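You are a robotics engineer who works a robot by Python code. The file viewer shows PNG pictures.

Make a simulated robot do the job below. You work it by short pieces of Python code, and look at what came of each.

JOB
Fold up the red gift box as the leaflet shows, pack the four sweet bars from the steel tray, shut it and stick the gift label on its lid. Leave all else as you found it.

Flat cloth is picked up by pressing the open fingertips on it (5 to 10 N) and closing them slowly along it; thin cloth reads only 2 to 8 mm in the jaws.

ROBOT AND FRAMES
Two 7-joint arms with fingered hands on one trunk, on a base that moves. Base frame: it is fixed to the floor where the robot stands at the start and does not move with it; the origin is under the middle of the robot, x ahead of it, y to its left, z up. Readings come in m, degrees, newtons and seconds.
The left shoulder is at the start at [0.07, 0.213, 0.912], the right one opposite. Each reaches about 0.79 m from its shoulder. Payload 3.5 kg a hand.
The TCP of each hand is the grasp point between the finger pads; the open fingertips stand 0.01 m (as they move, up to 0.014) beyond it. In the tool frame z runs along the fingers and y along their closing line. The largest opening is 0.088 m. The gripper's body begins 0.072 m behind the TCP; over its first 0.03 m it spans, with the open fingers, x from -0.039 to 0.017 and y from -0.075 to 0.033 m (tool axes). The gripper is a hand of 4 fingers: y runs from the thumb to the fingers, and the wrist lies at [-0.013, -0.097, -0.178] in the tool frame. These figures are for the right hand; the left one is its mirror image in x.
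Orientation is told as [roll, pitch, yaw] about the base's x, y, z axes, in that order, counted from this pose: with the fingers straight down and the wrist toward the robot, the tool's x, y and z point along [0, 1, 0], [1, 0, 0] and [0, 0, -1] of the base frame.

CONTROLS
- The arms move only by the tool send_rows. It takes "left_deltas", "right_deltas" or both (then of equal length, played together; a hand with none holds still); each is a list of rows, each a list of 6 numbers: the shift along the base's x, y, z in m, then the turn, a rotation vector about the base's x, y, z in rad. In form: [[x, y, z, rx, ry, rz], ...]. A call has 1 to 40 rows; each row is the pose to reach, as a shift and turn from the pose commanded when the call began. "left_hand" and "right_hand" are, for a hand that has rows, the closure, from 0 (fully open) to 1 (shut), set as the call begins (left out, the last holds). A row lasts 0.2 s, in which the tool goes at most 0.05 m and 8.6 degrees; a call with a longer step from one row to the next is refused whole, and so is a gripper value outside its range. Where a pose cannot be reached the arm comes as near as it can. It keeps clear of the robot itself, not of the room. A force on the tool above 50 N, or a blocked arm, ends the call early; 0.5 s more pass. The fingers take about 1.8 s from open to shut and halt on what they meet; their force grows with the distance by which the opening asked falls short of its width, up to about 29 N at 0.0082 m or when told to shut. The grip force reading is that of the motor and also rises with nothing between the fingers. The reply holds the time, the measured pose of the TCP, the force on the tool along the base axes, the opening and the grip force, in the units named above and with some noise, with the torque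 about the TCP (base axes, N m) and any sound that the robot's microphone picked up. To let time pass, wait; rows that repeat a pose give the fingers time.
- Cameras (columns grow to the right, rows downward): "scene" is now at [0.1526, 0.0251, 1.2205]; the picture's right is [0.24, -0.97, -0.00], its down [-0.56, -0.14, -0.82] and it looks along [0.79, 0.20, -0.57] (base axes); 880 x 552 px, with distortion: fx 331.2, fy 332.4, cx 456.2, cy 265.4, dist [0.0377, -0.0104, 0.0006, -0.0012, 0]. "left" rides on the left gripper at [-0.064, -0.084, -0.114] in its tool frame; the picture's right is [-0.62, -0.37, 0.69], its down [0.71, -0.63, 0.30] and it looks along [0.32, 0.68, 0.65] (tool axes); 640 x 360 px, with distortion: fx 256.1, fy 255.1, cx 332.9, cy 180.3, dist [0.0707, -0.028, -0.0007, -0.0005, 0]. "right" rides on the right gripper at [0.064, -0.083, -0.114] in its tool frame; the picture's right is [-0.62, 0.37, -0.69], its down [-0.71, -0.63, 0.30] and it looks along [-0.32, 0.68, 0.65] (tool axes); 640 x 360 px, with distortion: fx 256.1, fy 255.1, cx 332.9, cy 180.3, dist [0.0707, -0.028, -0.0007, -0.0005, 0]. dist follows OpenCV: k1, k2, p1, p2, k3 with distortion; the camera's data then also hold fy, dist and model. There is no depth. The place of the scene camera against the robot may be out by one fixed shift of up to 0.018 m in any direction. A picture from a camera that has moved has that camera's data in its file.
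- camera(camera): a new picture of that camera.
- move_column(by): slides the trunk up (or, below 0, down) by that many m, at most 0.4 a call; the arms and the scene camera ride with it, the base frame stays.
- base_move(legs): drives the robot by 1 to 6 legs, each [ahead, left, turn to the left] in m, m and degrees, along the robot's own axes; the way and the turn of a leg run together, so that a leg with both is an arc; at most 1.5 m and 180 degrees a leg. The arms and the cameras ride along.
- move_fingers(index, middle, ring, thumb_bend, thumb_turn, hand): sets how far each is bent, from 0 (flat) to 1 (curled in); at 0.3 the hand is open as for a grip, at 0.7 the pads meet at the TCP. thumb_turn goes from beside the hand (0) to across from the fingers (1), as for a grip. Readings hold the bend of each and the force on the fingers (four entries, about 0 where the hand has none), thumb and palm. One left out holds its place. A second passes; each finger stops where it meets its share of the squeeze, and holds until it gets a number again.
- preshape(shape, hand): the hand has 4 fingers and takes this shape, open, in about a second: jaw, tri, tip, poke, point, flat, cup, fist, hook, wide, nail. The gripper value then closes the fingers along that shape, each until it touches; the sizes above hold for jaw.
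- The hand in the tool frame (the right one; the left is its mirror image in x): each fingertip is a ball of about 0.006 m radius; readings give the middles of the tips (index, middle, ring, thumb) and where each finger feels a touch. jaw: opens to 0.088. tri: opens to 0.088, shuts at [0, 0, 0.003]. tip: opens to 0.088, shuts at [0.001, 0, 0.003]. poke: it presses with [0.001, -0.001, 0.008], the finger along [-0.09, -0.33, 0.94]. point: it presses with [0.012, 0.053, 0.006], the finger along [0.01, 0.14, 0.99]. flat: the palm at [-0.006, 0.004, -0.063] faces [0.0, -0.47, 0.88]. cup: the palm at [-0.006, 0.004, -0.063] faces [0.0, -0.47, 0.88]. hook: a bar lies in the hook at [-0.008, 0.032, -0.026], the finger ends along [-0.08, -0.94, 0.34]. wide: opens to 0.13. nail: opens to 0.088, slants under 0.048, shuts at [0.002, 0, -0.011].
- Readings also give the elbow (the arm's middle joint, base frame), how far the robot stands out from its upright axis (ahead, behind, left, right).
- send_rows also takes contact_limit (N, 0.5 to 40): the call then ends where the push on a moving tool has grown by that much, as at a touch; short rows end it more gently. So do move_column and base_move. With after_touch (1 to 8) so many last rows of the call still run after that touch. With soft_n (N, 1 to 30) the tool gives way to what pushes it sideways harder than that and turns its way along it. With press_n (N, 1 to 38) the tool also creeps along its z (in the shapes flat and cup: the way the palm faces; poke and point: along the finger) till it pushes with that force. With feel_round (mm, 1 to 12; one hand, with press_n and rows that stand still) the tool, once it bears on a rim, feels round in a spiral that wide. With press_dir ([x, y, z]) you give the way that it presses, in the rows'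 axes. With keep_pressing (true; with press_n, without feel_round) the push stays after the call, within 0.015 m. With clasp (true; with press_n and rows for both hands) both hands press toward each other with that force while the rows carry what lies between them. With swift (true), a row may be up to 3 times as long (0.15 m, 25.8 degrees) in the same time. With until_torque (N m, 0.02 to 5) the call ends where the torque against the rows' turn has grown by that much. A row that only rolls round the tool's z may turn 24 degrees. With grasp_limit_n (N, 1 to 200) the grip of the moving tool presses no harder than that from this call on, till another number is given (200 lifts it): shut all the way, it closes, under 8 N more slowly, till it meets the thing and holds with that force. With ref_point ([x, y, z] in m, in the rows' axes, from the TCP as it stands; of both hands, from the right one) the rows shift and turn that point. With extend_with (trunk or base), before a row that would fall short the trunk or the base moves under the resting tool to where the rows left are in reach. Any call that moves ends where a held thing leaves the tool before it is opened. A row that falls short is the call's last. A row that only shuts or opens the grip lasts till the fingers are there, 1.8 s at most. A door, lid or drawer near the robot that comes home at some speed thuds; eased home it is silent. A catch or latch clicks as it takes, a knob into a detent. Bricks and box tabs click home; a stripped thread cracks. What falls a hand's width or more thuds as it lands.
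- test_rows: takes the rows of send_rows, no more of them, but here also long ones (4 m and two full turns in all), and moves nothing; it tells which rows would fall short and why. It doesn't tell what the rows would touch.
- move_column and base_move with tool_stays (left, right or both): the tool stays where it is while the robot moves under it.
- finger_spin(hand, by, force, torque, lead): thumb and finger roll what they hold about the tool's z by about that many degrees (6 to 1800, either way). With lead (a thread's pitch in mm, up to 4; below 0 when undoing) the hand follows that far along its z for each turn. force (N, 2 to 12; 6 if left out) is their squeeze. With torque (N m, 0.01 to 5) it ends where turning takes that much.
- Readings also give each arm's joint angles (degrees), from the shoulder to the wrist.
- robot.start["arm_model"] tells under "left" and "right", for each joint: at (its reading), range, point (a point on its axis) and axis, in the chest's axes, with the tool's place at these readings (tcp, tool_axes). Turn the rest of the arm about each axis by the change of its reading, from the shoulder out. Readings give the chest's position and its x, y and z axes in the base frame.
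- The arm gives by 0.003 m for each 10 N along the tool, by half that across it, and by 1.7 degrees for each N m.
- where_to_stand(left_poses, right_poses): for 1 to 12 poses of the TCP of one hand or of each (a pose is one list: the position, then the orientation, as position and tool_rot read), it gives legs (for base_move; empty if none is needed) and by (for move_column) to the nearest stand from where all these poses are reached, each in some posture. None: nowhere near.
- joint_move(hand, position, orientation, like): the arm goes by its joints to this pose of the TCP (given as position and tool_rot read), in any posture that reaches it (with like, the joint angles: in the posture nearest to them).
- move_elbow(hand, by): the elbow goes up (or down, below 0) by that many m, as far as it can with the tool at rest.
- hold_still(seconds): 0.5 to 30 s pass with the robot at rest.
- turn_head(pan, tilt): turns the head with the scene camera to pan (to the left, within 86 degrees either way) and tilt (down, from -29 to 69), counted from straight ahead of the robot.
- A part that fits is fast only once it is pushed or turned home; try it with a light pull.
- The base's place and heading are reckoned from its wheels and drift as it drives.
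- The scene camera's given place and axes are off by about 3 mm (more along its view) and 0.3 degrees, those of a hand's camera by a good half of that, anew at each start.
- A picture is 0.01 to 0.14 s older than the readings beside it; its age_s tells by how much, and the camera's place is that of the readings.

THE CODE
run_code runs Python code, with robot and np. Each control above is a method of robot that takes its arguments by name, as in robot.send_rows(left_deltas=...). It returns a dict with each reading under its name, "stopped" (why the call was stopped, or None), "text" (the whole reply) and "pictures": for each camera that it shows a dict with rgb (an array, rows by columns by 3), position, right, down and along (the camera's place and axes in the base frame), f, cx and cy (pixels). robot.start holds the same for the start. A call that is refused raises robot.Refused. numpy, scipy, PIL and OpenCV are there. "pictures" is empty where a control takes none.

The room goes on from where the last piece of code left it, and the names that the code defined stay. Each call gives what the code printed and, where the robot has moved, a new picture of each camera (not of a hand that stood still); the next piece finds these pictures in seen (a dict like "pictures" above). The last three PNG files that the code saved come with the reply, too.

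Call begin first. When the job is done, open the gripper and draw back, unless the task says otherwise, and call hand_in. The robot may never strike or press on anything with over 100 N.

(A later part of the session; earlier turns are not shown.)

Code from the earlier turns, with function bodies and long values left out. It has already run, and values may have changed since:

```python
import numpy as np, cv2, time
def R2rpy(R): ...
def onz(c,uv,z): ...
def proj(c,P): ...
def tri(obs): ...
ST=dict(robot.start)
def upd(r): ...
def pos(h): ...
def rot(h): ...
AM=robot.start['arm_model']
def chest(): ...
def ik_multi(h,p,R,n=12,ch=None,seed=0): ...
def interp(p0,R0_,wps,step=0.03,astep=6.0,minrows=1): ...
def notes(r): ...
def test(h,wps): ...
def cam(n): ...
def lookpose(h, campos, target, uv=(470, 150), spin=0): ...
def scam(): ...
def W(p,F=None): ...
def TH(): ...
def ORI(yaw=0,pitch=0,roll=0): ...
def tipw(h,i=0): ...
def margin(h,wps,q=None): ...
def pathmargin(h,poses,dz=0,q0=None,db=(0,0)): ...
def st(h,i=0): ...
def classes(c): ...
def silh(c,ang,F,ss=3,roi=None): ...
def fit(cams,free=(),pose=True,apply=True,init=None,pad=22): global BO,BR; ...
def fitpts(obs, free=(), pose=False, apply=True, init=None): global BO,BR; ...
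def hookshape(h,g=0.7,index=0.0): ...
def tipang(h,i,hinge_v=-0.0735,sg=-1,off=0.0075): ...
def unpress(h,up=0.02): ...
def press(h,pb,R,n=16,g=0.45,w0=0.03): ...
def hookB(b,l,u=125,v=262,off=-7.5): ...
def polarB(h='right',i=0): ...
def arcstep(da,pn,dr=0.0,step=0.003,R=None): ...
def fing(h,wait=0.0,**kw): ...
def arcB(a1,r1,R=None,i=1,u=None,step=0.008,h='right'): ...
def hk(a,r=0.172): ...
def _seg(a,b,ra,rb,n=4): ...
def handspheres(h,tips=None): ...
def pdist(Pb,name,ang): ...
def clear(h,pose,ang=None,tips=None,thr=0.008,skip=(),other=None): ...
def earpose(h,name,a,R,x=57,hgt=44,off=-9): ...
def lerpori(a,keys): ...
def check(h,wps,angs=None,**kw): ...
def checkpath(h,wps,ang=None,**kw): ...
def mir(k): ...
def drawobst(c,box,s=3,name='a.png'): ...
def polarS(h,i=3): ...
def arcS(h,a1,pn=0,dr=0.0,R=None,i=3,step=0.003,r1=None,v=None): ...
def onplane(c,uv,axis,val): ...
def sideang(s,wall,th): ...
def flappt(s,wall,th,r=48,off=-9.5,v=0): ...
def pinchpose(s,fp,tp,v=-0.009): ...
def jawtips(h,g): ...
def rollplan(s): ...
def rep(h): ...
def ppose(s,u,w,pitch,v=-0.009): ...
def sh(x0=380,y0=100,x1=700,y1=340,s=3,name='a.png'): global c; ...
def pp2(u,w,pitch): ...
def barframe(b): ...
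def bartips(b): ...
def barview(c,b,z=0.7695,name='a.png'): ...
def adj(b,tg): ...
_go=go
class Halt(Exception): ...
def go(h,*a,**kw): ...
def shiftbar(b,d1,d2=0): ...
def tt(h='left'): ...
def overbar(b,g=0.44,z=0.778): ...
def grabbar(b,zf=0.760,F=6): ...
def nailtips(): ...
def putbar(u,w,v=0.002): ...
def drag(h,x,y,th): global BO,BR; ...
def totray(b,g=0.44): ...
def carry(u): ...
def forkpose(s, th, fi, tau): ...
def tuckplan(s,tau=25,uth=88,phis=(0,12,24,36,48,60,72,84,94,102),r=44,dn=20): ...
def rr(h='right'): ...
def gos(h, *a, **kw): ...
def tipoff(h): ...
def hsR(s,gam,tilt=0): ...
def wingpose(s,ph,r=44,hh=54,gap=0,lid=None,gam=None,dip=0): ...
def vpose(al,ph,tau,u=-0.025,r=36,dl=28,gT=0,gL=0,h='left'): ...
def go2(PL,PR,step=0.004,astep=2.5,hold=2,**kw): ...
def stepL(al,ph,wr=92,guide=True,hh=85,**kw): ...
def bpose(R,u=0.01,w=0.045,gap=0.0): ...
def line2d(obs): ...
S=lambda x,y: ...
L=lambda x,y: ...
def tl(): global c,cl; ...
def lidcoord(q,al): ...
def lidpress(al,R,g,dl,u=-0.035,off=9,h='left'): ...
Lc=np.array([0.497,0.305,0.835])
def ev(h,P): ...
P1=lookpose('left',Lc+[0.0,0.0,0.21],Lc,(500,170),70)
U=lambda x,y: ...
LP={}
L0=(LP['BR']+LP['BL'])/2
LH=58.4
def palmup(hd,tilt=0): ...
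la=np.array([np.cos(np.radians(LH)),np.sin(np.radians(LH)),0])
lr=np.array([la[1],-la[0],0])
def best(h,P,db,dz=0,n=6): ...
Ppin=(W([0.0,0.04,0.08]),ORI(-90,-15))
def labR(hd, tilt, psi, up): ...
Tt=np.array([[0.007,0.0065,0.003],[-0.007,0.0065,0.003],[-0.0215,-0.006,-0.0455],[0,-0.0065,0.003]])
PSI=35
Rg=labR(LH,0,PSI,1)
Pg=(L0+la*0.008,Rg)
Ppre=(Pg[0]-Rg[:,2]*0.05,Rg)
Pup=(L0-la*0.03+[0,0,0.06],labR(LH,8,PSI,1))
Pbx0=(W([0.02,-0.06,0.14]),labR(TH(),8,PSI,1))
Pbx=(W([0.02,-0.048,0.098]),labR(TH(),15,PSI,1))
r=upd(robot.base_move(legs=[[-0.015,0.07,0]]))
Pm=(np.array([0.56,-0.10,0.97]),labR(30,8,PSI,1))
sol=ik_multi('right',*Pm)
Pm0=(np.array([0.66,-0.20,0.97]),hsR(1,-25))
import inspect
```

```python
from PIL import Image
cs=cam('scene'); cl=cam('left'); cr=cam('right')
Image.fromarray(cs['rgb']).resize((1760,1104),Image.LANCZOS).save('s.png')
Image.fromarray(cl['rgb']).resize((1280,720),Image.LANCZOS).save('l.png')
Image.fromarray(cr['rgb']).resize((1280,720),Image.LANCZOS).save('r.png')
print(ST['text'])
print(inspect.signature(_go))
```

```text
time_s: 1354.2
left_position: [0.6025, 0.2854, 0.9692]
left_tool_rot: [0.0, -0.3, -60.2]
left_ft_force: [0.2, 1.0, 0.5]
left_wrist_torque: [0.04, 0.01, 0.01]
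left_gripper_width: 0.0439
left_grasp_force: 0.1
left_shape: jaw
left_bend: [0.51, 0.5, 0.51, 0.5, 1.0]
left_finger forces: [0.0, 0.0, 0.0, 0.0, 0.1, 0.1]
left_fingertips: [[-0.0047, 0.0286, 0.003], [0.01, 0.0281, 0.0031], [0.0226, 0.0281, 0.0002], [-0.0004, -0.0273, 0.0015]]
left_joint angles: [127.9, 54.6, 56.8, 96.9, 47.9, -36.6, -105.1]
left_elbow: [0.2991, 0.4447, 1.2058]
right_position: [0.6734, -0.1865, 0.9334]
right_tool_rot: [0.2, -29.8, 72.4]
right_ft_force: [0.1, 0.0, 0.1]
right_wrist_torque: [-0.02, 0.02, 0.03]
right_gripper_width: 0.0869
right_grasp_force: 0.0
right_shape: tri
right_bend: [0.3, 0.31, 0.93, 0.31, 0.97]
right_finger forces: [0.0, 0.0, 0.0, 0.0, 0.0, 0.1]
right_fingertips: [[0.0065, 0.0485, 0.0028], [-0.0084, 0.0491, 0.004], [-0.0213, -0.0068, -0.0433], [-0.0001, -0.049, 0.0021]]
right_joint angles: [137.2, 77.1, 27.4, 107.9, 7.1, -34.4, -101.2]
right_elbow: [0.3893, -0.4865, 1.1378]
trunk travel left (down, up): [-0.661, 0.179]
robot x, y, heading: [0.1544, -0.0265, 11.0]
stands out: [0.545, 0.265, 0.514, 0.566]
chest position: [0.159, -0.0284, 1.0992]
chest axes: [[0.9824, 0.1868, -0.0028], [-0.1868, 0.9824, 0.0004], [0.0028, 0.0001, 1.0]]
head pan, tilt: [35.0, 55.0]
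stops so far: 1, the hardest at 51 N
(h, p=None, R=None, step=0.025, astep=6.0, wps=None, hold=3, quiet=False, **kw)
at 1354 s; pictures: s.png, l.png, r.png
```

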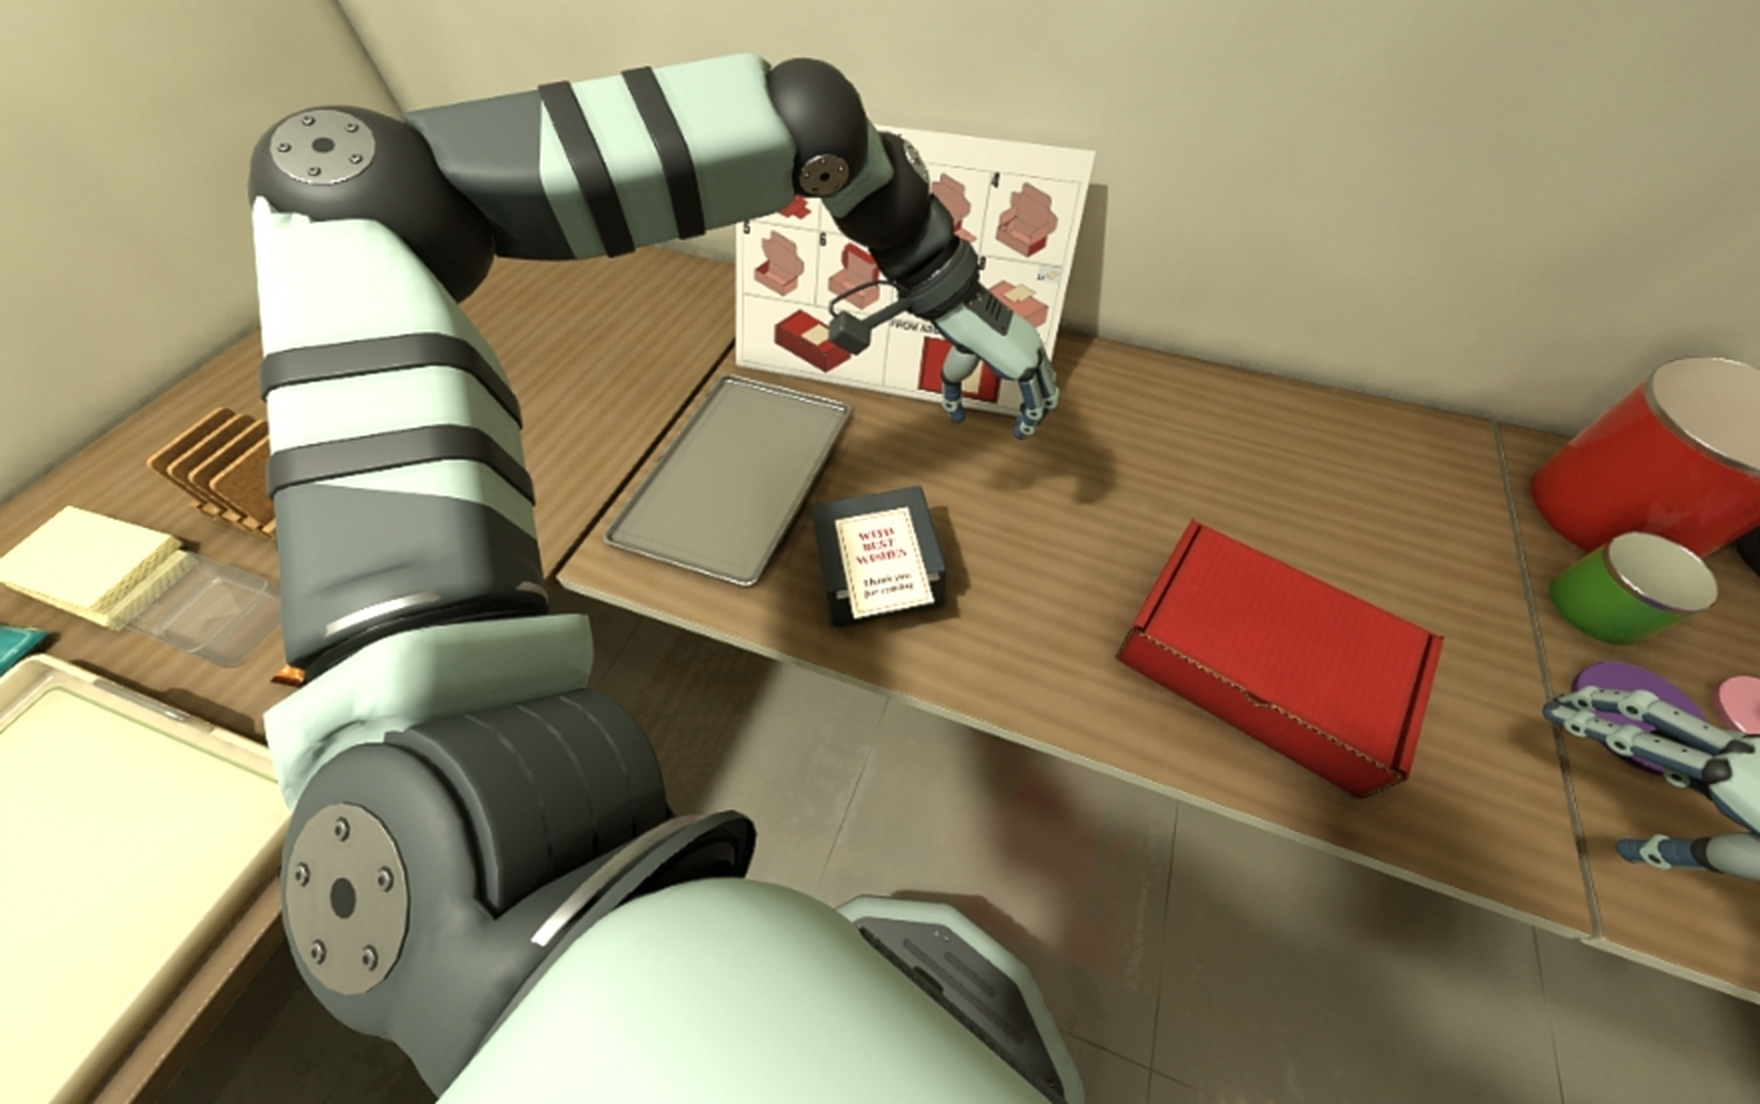

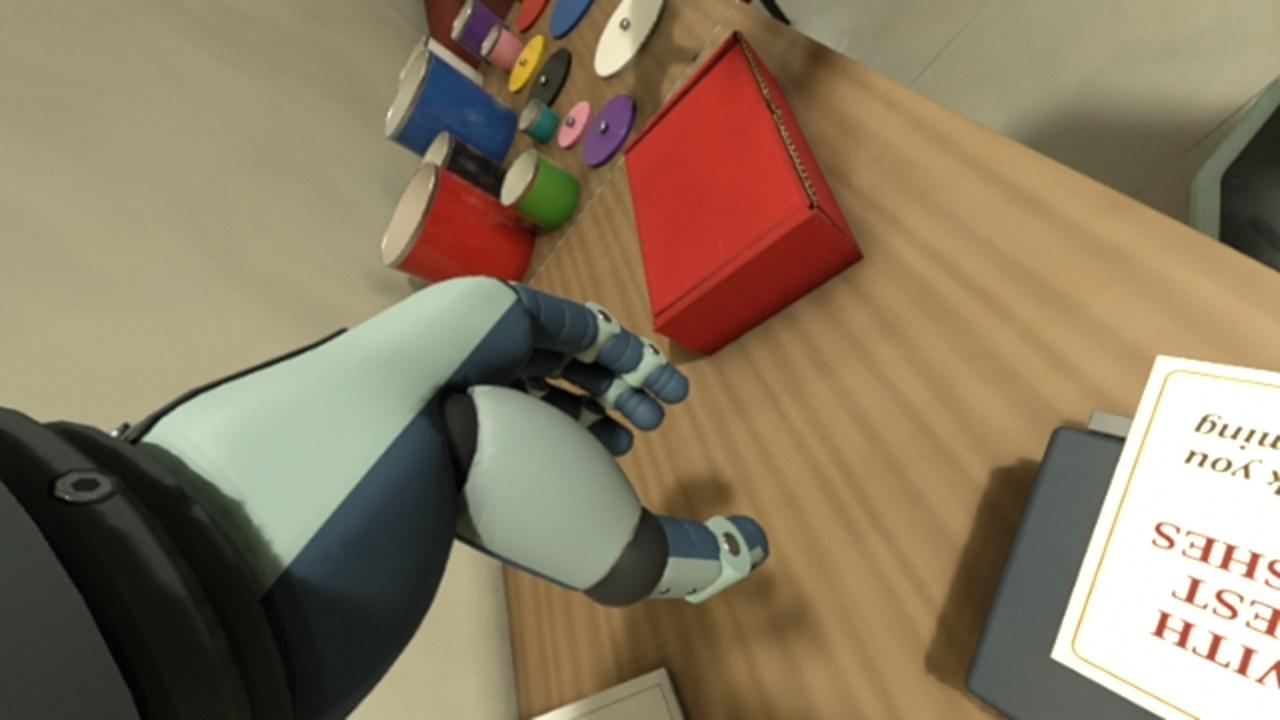

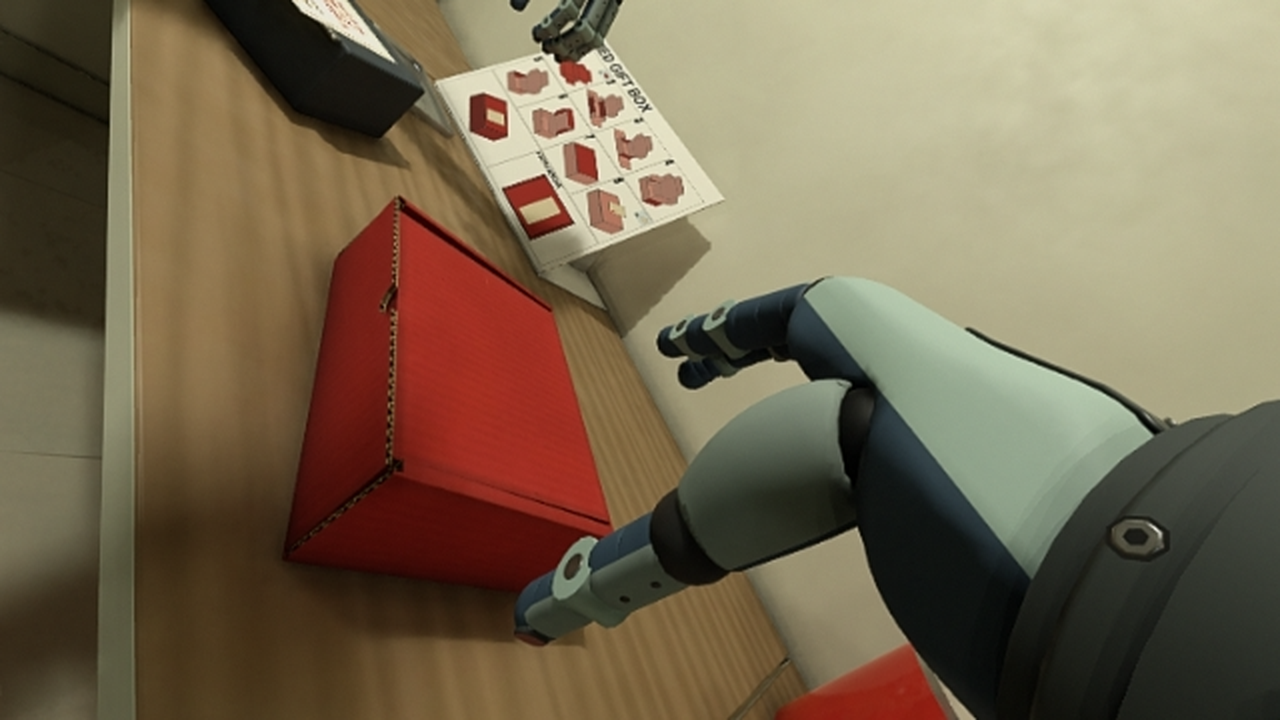

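```python
print(P1[0],R2rpy(P1[1]), margin('left',[P1]))
r=gos('left',*P1)
c1=cam('left')
def drawpts(c,pts,s=2,name='o.png',box=None):
    from PIL import ImageDraw
    im=Image.fromarray(c['rgb']); 
    if box is None: box=(0,0,im.width,im.height)
    im=im.crop(box); im=im.resize((im.width*s,im.height*s),Image.LANCZOS); d=ImageDraw.Draw(im)
    for k,p in pts.items():
        uv=np.array(proj(c,np.array(p))).ravel(); x=(uv[0]+0.5-box[0])*s; y=(uv[1]+0.5-box[1])*s
        d.ellipse([x-3,y-3,x+3,y+3],outline=(0,255,0)); d.text((x+5,y+5),k,fill=(0,0,255))
    im.save(name)
drawpts(c1,LP,2,'l.png')
```

```text
[0.5799 0.2989 0.9137] [  5.7335  22.9655 -68.8344] ([33, 30, 28], array([ 129.,   43.,   49.,  102.,   56.,  -25., -112.]))
at 1356 s; pictures: scene, left, l.png
```

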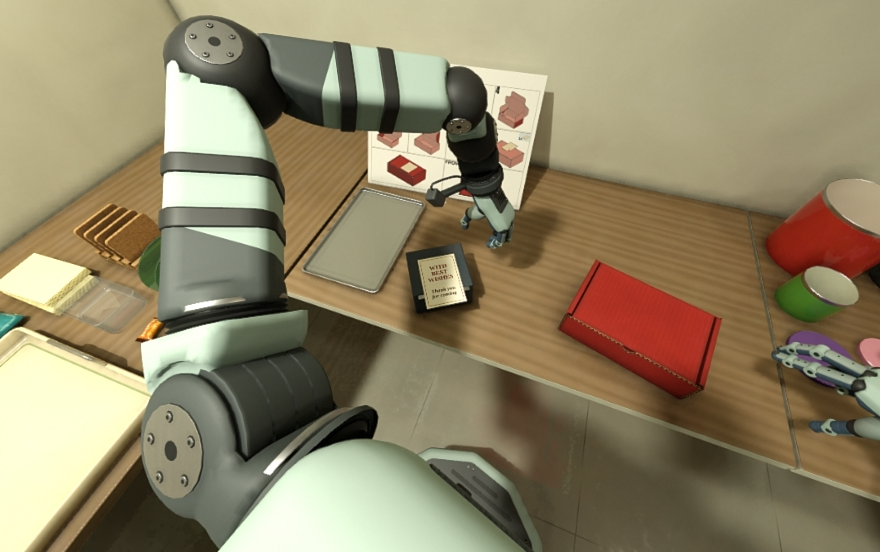

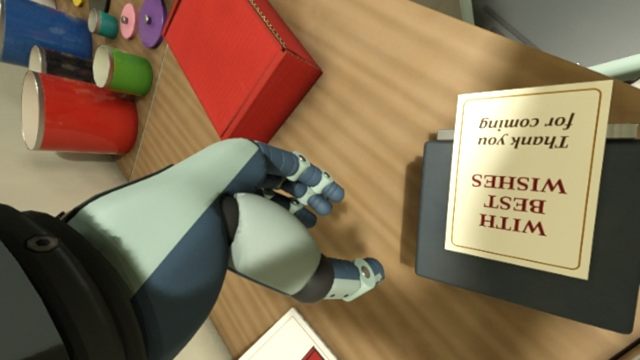

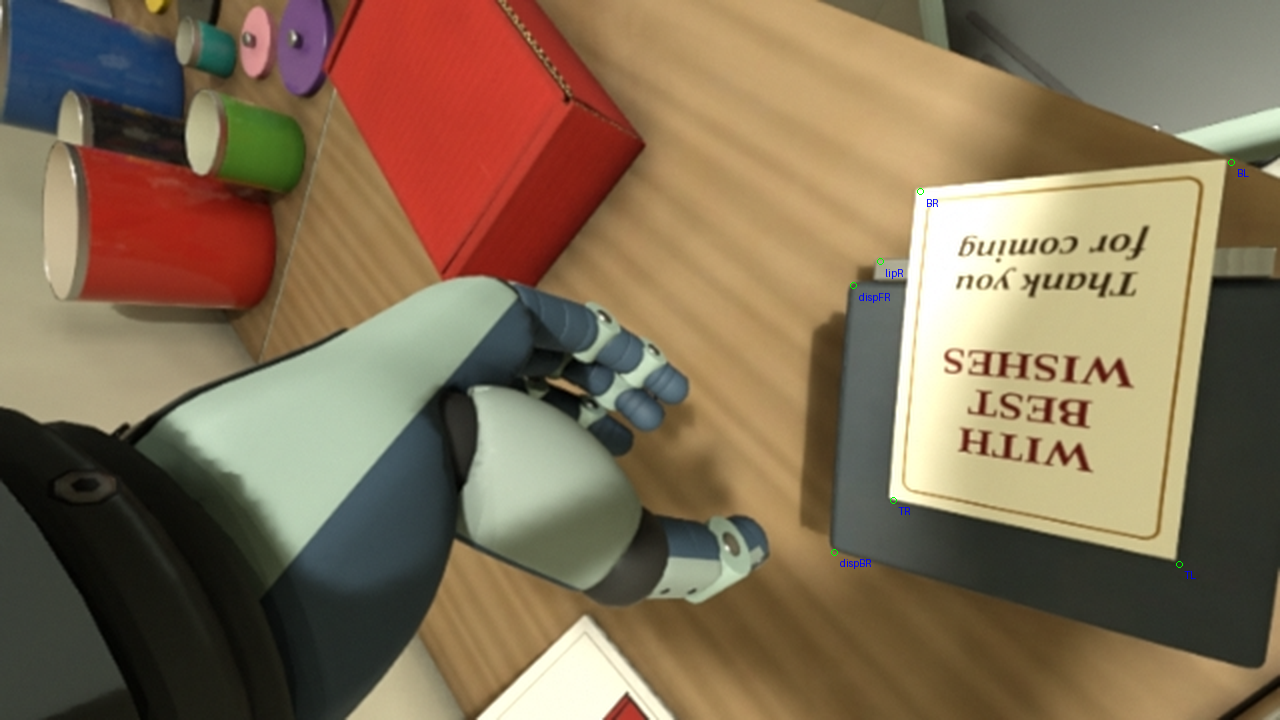

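```python
uvs={'BR':(457.2,94.0),'BL':(613,79.7),'TL':(587.7,279.7),'TR':(444.7,249)}
LP2={k:np.array(onz(c1,v,0.8345)).ravel() for k,v in uvs.items()}
for k in LP2: print(k,np.round(LP2[k],4),np.round((LP2[k]-LP[k])*1000,1))
print('Pg',np.round(Pg[0],3),np.round(R2rpy(Pg[1])),'Ppre',np.round(Ppre[0],3))
print(Tt)
Rg=Pg[1]
def wrist(P,h='right'): return P[0]+P[1]@np.array([-0.013 if h=='right' else 0.013,-0.097,-0.178])
for n_,P in [('Pg',Pg),('Ppre',Ppre),('Pup',Pup),('Pbx0',Pbx0),('Pbx',Pbx)]:
    print(n_,np.round(P[0],3),np.round(wrist(P),3),margin('right',[P]))
cp,cR=chest(); print(cp, cp+cR@np.array([0,-0.213,0]))
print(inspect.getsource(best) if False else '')
```

```text
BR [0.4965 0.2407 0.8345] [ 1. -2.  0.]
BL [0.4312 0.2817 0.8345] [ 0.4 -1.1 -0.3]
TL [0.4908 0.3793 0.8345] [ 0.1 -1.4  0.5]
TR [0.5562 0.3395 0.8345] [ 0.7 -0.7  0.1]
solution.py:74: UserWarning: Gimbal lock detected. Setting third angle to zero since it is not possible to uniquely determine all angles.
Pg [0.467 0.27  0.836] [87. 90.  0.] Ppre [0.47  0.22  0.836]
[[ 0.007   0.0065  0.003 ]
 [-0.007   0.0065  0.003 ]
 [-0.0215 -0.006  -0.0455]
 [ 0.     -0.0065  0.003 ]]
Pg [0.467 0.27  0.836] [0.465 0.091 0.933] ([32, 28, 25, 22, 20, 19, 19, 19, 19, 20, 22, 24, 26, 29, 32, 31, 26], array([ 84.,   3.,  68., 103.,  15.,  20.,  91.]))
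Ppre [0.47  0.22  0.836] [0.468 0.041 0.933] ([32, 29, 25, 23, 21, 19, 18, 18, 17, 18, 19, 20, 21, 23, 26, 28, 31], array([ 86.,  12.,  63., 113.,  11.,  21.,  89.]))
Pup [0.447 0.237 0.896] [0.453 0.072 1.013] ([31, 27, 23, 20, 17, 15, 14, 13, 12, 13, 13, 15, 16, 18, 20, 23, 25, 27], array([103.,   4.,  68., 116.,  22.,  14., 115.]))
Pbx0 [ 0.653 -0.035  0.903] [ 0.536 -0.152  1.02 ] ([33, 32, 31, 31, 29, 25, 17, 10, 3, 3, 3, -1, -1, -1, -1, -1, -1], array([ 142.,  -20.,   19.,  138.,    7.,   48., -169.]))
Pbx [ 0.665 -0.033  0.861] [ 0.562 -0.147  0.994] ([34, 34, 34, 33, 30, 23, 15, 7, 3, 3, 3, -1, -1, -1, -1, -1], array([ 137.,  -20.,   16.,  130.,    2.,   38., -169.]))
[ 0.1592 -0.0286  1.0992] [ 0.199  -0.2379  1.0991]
at 1356 s; pictures: none, as the robot has not moved
```

```python
import warnings; warnings.filterwarnings('ignore')
L0=np.r_[(LP2['BR']+LP2['BL'])[:2]/2,0.836]
a_=((LP2['TR']+LP2['TL'])-(LP2['BR']+LP2['BL']))/2; LH=np.degrees(np.arctan2(a_[1],a_[0])); print(L0,LH,np.linalg.norm(a_))
la=np.array([np.cos(np.radians(LH)),np.sin(np.radians(LH)),0]); lr=np.array([la[1],-la[0],0])
Rg=labR(LH,0,PSI,1); Pg=(L0+la*0.008,Rg); Ppre=(Pg[0]-0.05*Rg[:,2],Rg)
Phi=(Ppre[0]+np.array([0.02,0,0.07]),labR(LH,8,PSI,1))
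Pup=(L0-la*0.02+np.array([0,0,0.06]),labR(LH,8,PSI,1))
Pbx0=(W([0.02,-0.06,0.14]),labR(TH(),8,PSI,1)); Pbx=(W([0.02,-0.048,0.098]),labR(TH(),15,PSI,1))
Pm0=(np.array([0.66,-0.15,0.97]),hsR(1,-25))
Pm1=(np.array([0.60,0.08,0.95]),labR(45,10,PSI,1))
Pmid=(np.array([0.58,0.12,0.92]),labR(35,8,PSI,1))
def chain(h,Ps,p0=None,R0=None,q=None,**kw):
    p0=pos(h) if p0 is None else p0; R0=rot(h) if R0 is None else R0
    for P in Ps:
        rows=interp(p0,R0,[P],0.02,5)
        m,q=pathmargin(h,rows,q0=q,**kw); print(np.round(P[0],3),m,np.round(q).astype(int)); p0,R0=P
    return q
print(np.array(AM['right']['range']))
rows=interp(pos('right'),rot('right'),[Pm0],0.02,5); print(type(rows),rows[0])
q=chain('right',[Pm0,Pm1,Phi,Ppre,Pg,Pup,Pmid,Pbx0,Pbx])
print()
q=chain('right',[Pm1,Phi,Ppre,Pg,Pup,Pmid,Pbx0,Pbx])
```

```text
[0.4639 0.2612 0.836 ] 58.72720893115552 0.11486825101915973
[[ -66.  170.]
 [ -23.  147.]
 [-147.  147.]
 [   2.  144.]
 [ -84.   84.]
 [-115.  115.]
 [-172.  172.]]
<class 'list'> (array([ 0.6729, -0.1849,  0.9352]), array([[-0.9401,  0.3193,  0.1193],
       [ 0.3332,  0.7874,  0.5186],
       [ 0.0717,  0.5273, -0.8467]]))
[ 0.66 -0.15  0.97] 15 [107  83  30 129 -41   7 -24]
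[0.6  0.08 0.95] -1 [131  59   1 136 -47  25   0]
[0.491 0.218 0.906] 13 [129 -10  36 114 -18   6 127]
[0.471 0.218 0.836] 10 [113 -13  30 112 -26  23 110]
[0.468 0.268 0.836] 8 [108 -15  38 103 -15  20 114]
[0.453 0.244 0.896] 9 [124 -10  46 114  -6  11 128]
[0.58 0.12 0.92] 15 [131  10  34 125  -5  17 132]
[ 0.653 -0.035  0.903] 12 [134  28  18 132  -5  26 129]
[ 0.665 -0.033  0.861] 14 [128  26  18 125  -5  18 133]

[0.6  0.08 0.95] -1 [ 133    4  -22  115  -76  -13 -164]
[0.491 0.218 0.906] -1 [ 121  -15   -5   52  -76  -42 -164]
[0.471 0.218 0.836] -1 [  82  -15   26   10  -76  -71 -164]
[0.468 0.268 0.836] -1 [  77  -15    5   10  -76  -46 -164]
[0.453 0.244 0.896] -1 [  78  -15   14   10  -76  -54 -164]
[0.58 0.12 0.92] -1 [  82  -15   30   10  -76  -74 -164]
[ 0.653 -0.035  0.903] -1 [  89  -10   -2   10  -76  -47 -164]
[ 0.665 -0.033  0.861] -1 [  85   10   -2   10  -76  -47 -164]
at 1356 s; pictures: none, as the robot has not moved
```

```python
for a0,a1 in [((0.72,-0.12,0.97),(0.68,0.06,0.95)),((0.74,-0.10,0.98),(0.70,0.06,0.95))]:
    Pm0=(np.array(a0),hsR(1,-25)); Pm1=(np.array(a1),labR(35,10,PSI,1))
    q=chain('right',[Pm0,Pm1,Phi,Ppre,Pg,Pup,Pmid,Pbx0,Pbx]); print()
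print(test('right',[Pm0,Pm1]))
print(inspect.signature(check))
```

```text
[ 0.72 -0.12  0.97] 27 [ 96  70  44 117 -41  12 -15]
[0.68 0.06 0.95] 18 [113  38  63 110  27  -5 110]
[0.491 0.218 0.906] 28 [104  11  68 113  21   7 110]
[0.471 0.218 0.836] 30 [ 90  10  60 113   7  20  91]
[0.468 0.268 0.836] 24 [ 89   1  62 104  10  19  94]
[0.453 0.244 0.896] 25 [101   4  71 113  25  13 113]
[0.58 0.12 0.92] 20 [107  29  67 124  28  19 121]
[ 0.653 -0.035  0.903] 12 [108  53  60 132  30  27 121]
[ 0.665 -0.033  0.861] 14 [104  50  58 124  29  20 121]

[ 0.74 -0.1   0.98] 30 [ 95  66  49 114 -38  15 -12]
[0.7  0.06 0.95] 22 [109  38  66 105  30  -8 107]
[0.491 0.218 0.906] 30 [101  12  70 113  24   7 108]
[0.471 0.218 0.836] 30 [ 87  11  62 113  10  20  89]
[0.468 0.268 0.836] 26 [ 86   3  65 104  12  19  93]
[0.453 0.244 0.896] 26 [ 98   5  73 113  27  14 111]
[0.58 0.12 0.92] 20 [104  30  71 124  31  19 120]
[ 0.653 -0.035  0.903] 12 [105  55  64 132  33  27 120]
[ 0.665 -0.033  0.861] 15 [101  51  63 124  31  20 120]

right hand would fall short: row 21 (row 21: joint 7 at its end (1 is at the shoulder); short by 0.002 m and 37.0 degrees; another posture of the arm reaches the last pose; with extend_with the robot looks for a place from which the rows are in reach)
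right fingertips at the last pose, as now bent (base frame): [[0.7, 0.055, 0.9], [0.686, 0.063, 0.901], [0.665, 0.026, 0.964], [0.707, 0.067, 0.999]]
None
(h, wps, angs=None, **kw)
at 1356 s; pictures: scene
```

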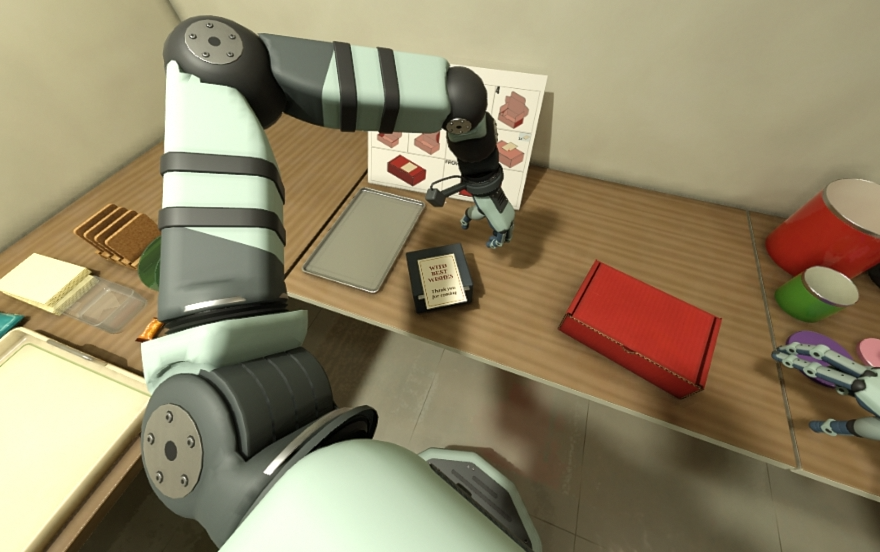

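```python
print(checkpath('right',[Pm0]))
r=gos('right',*Pm0,right_hand=0.6)
st('right')
test('right',[Pm1])
```

```text
({}, [38, 39, 39, 40, 39, 38, 37, 36, 34, 32, 30])
right tip [107.1  33.3 223.6] F [-0.3 -0.1 -0.3] ff [0.0, 0.1, 0.0, 0.0, 0.0, 0.0] touch None J [ 97  66  47 115 -38  15 -12]
every row is in reach
right fingertips at the last pose, as now bent (base frame): [[0.705, 0.058, 0.926], [0.692, 0.063, 0.927], [0.667, 0.025, 0.965], [0.705, 0.065, 0.973]]
at 1360 s; pictures: scene, right
```

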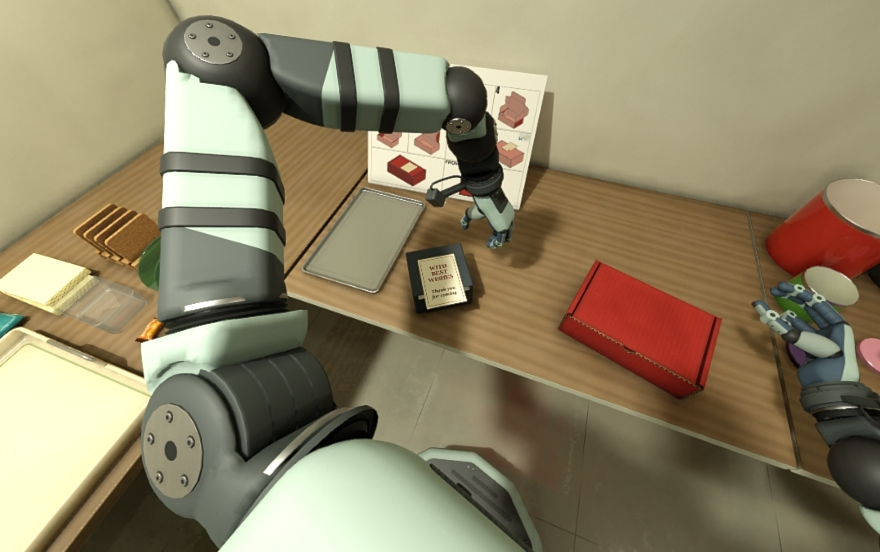

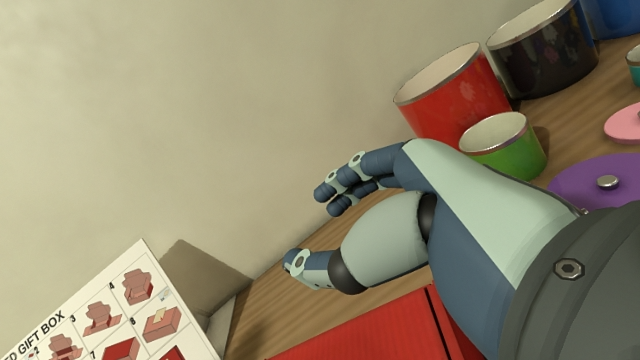

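```python
PL=(np.array([0.62,0.33,1.0]),P1[1]); print(margin('left',[PL])[0])
gos('left',*PL)
print(checkpath('right',[Pm1]))
gos('right',*Pm1); st('right')
test('right',[Phi]); print(checkpath('right',[Phi]))
```

```text
[27, 24, 22]
({}, [26, 24, 22, 22, 23, 25, 28, 31, 35, 39])
right tip [-61.4   9.7 163.3] F [-0.3  0.4 -0.4] ff [0.0, 0.0, 0.0, 0.0, 0.0, 0.0] touch None J [110  38  66 105  30  -8 108]
every row is in reach
right fingertips at the last pose, as now bent (base frame): [[0.496, 0.219, 0.882], [0.482, 0.218, 0.882], [0.473, 0.172, 0.918], [0.492, 0.223, 0.929]]
({}, [36, 33, 31, 30, 29, 29, 30])
at 1367 s; pictures: scene, right, left
```

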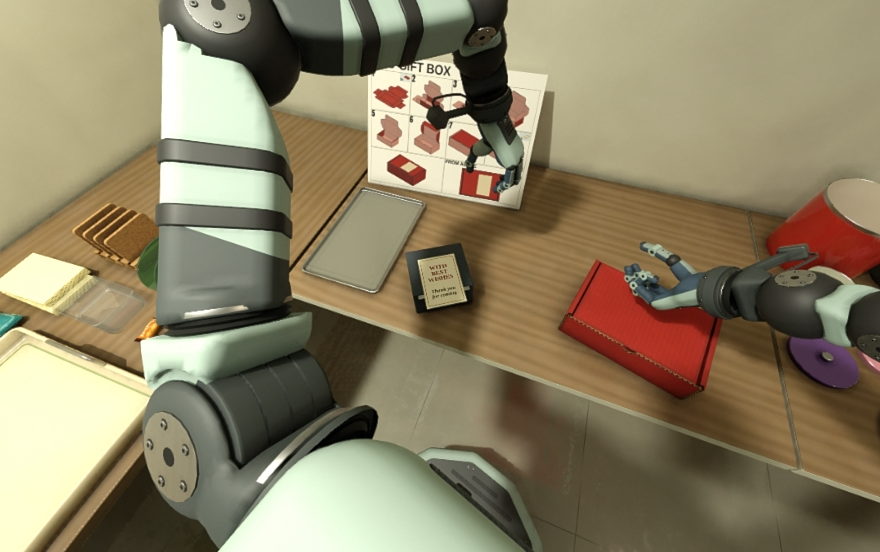

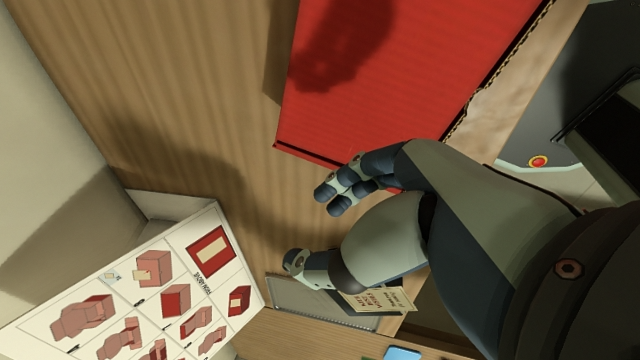

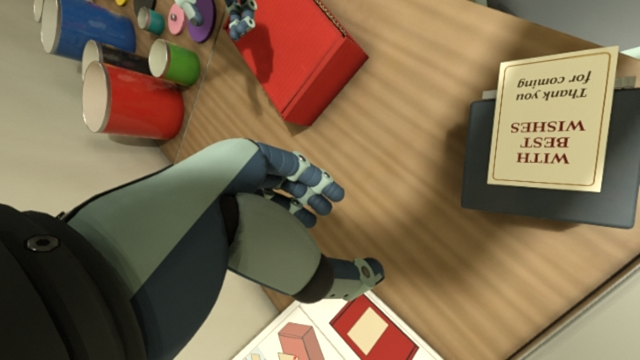

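```python
gos('right',*Phi)
go('right',*Ppre,step=0.012,contact_limit=6); st('right'); print(pos('right'),ST['right_fingertips'])
c1=cam('left'); c2=cam('right')
pts=dict(LP2); 
for i in (0,1,3): pts['t%d'%i]=tipw('right',i)
drawpts(c1,pts,2,'l.png'); drawpts(c2,pts,2,'r.png')
```

```text
right tip [-266.3 -180.1   50.2] F [0.  0.2 0.6] ff [0.0, 0.1, 0.1, 0.1, 0.0, 0.1] touch None J [ 88  12  62 113   9  21  90]
[0.4722 0.2188 0.8365] [[0.0068, 0.0233, 0.0024], [-0.0068, 0.0241, 0.0023], [-0.0215, -0.0067, -0.0464], [0.0002, -0.0245, 0.002]]
at 1373 s; pictures: scene, right, l.png, r.png
```

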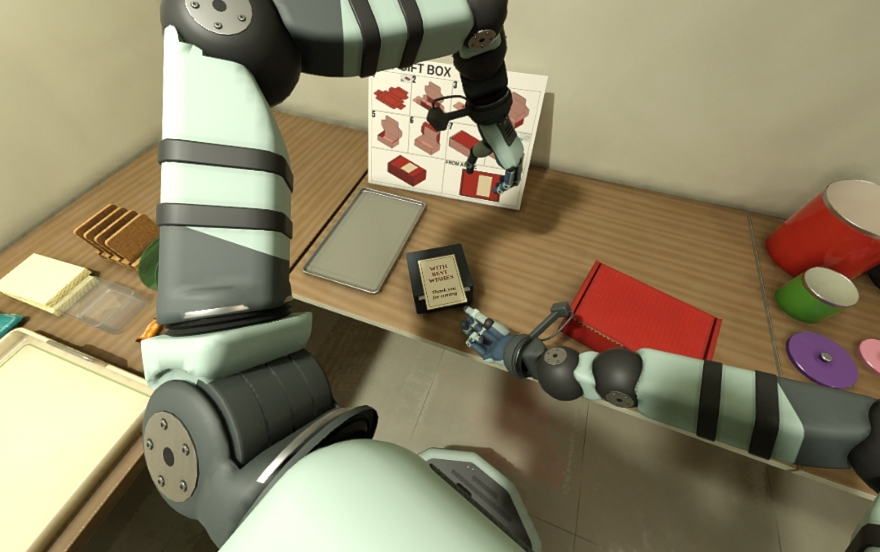

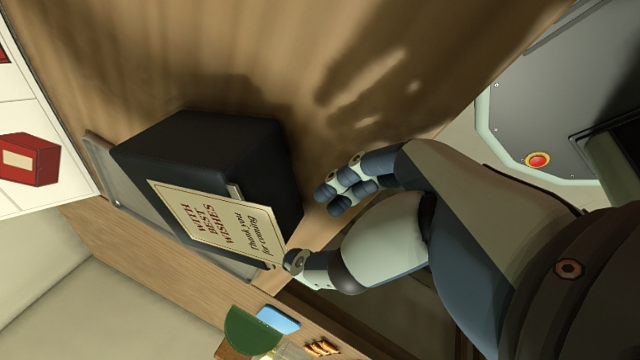

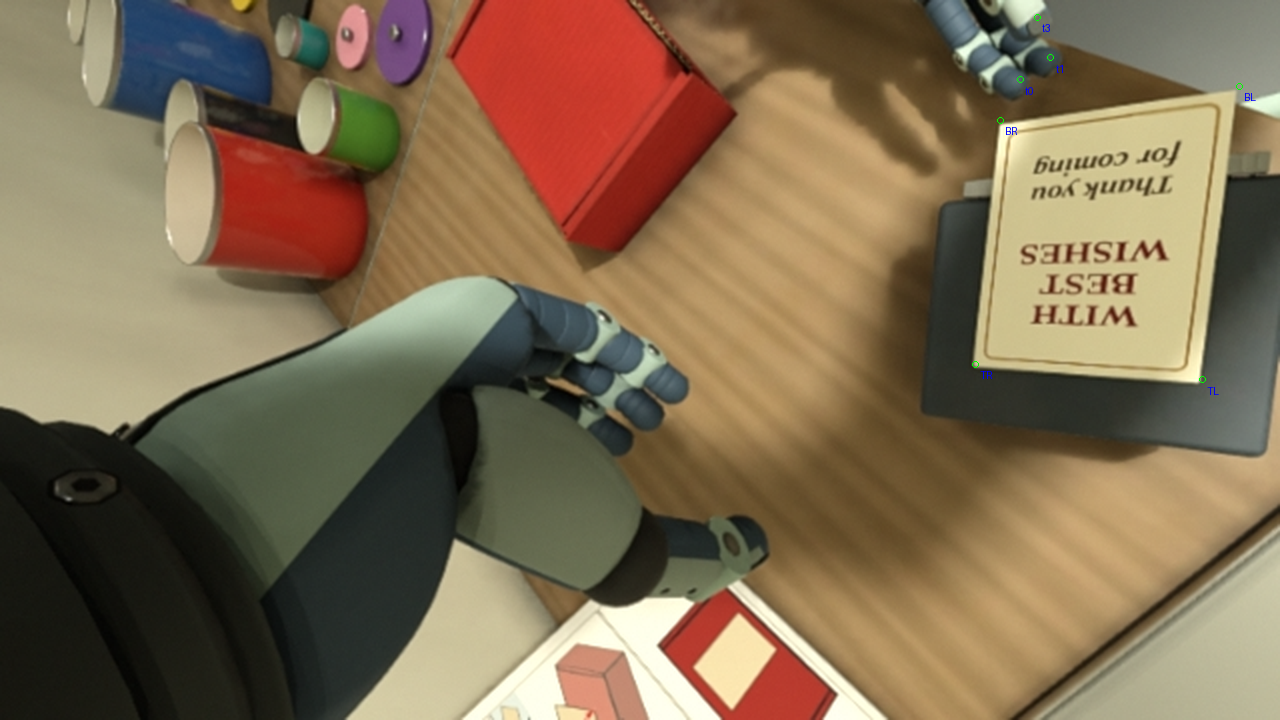

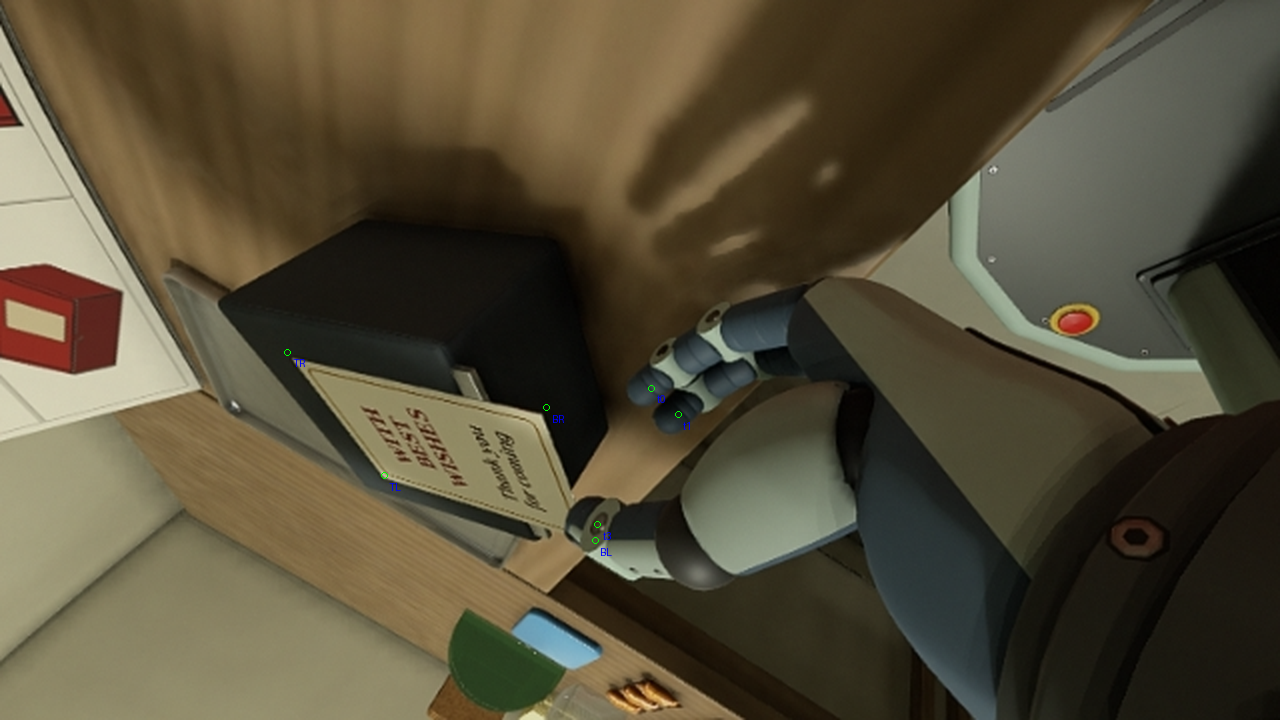

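```python
print(tri([(c1,(500,62)),(c2,(271,206.3))]), tri([(c1,(487.5,182)),(c2,(146.5,178.5))]))
Pg=(np.r_[Pg[0][:2],0.837],Rg)
r=go('right',*Pg,step=0.008,contact_limit=3); st('right'); print(pos('right'),r['stopped'])
c1=cam('left'); c2=cam('right')
pts=dict(LP2); 
for i in (0,1,3): pts['t%d'%i]=tipw('right',i)
drawpts(c1,pts,4,'l.png',(400,0,640,200)); drawpts(c2,pts,4,'r.png',(180,120,420,320))
```

```text
(array([0.4965, 0.2429, 0.8355]), [0.0009, 0.0009]) (array([0.5547, 0.34  , 0.8345]), [0.0014, 0.0014])
right tip [-315.5 -173.9   51.7] F [ 0.5  1.  -0.3] ff [0.1, 0.1, 0.0, 0.0, 0.0, 0.0] touch None J [ 87   3  64 104  12  19  93]
[0.4686 0.2682 0.838 ] None
at 1376 s; pictures: scene, right, l.png, r.png
```

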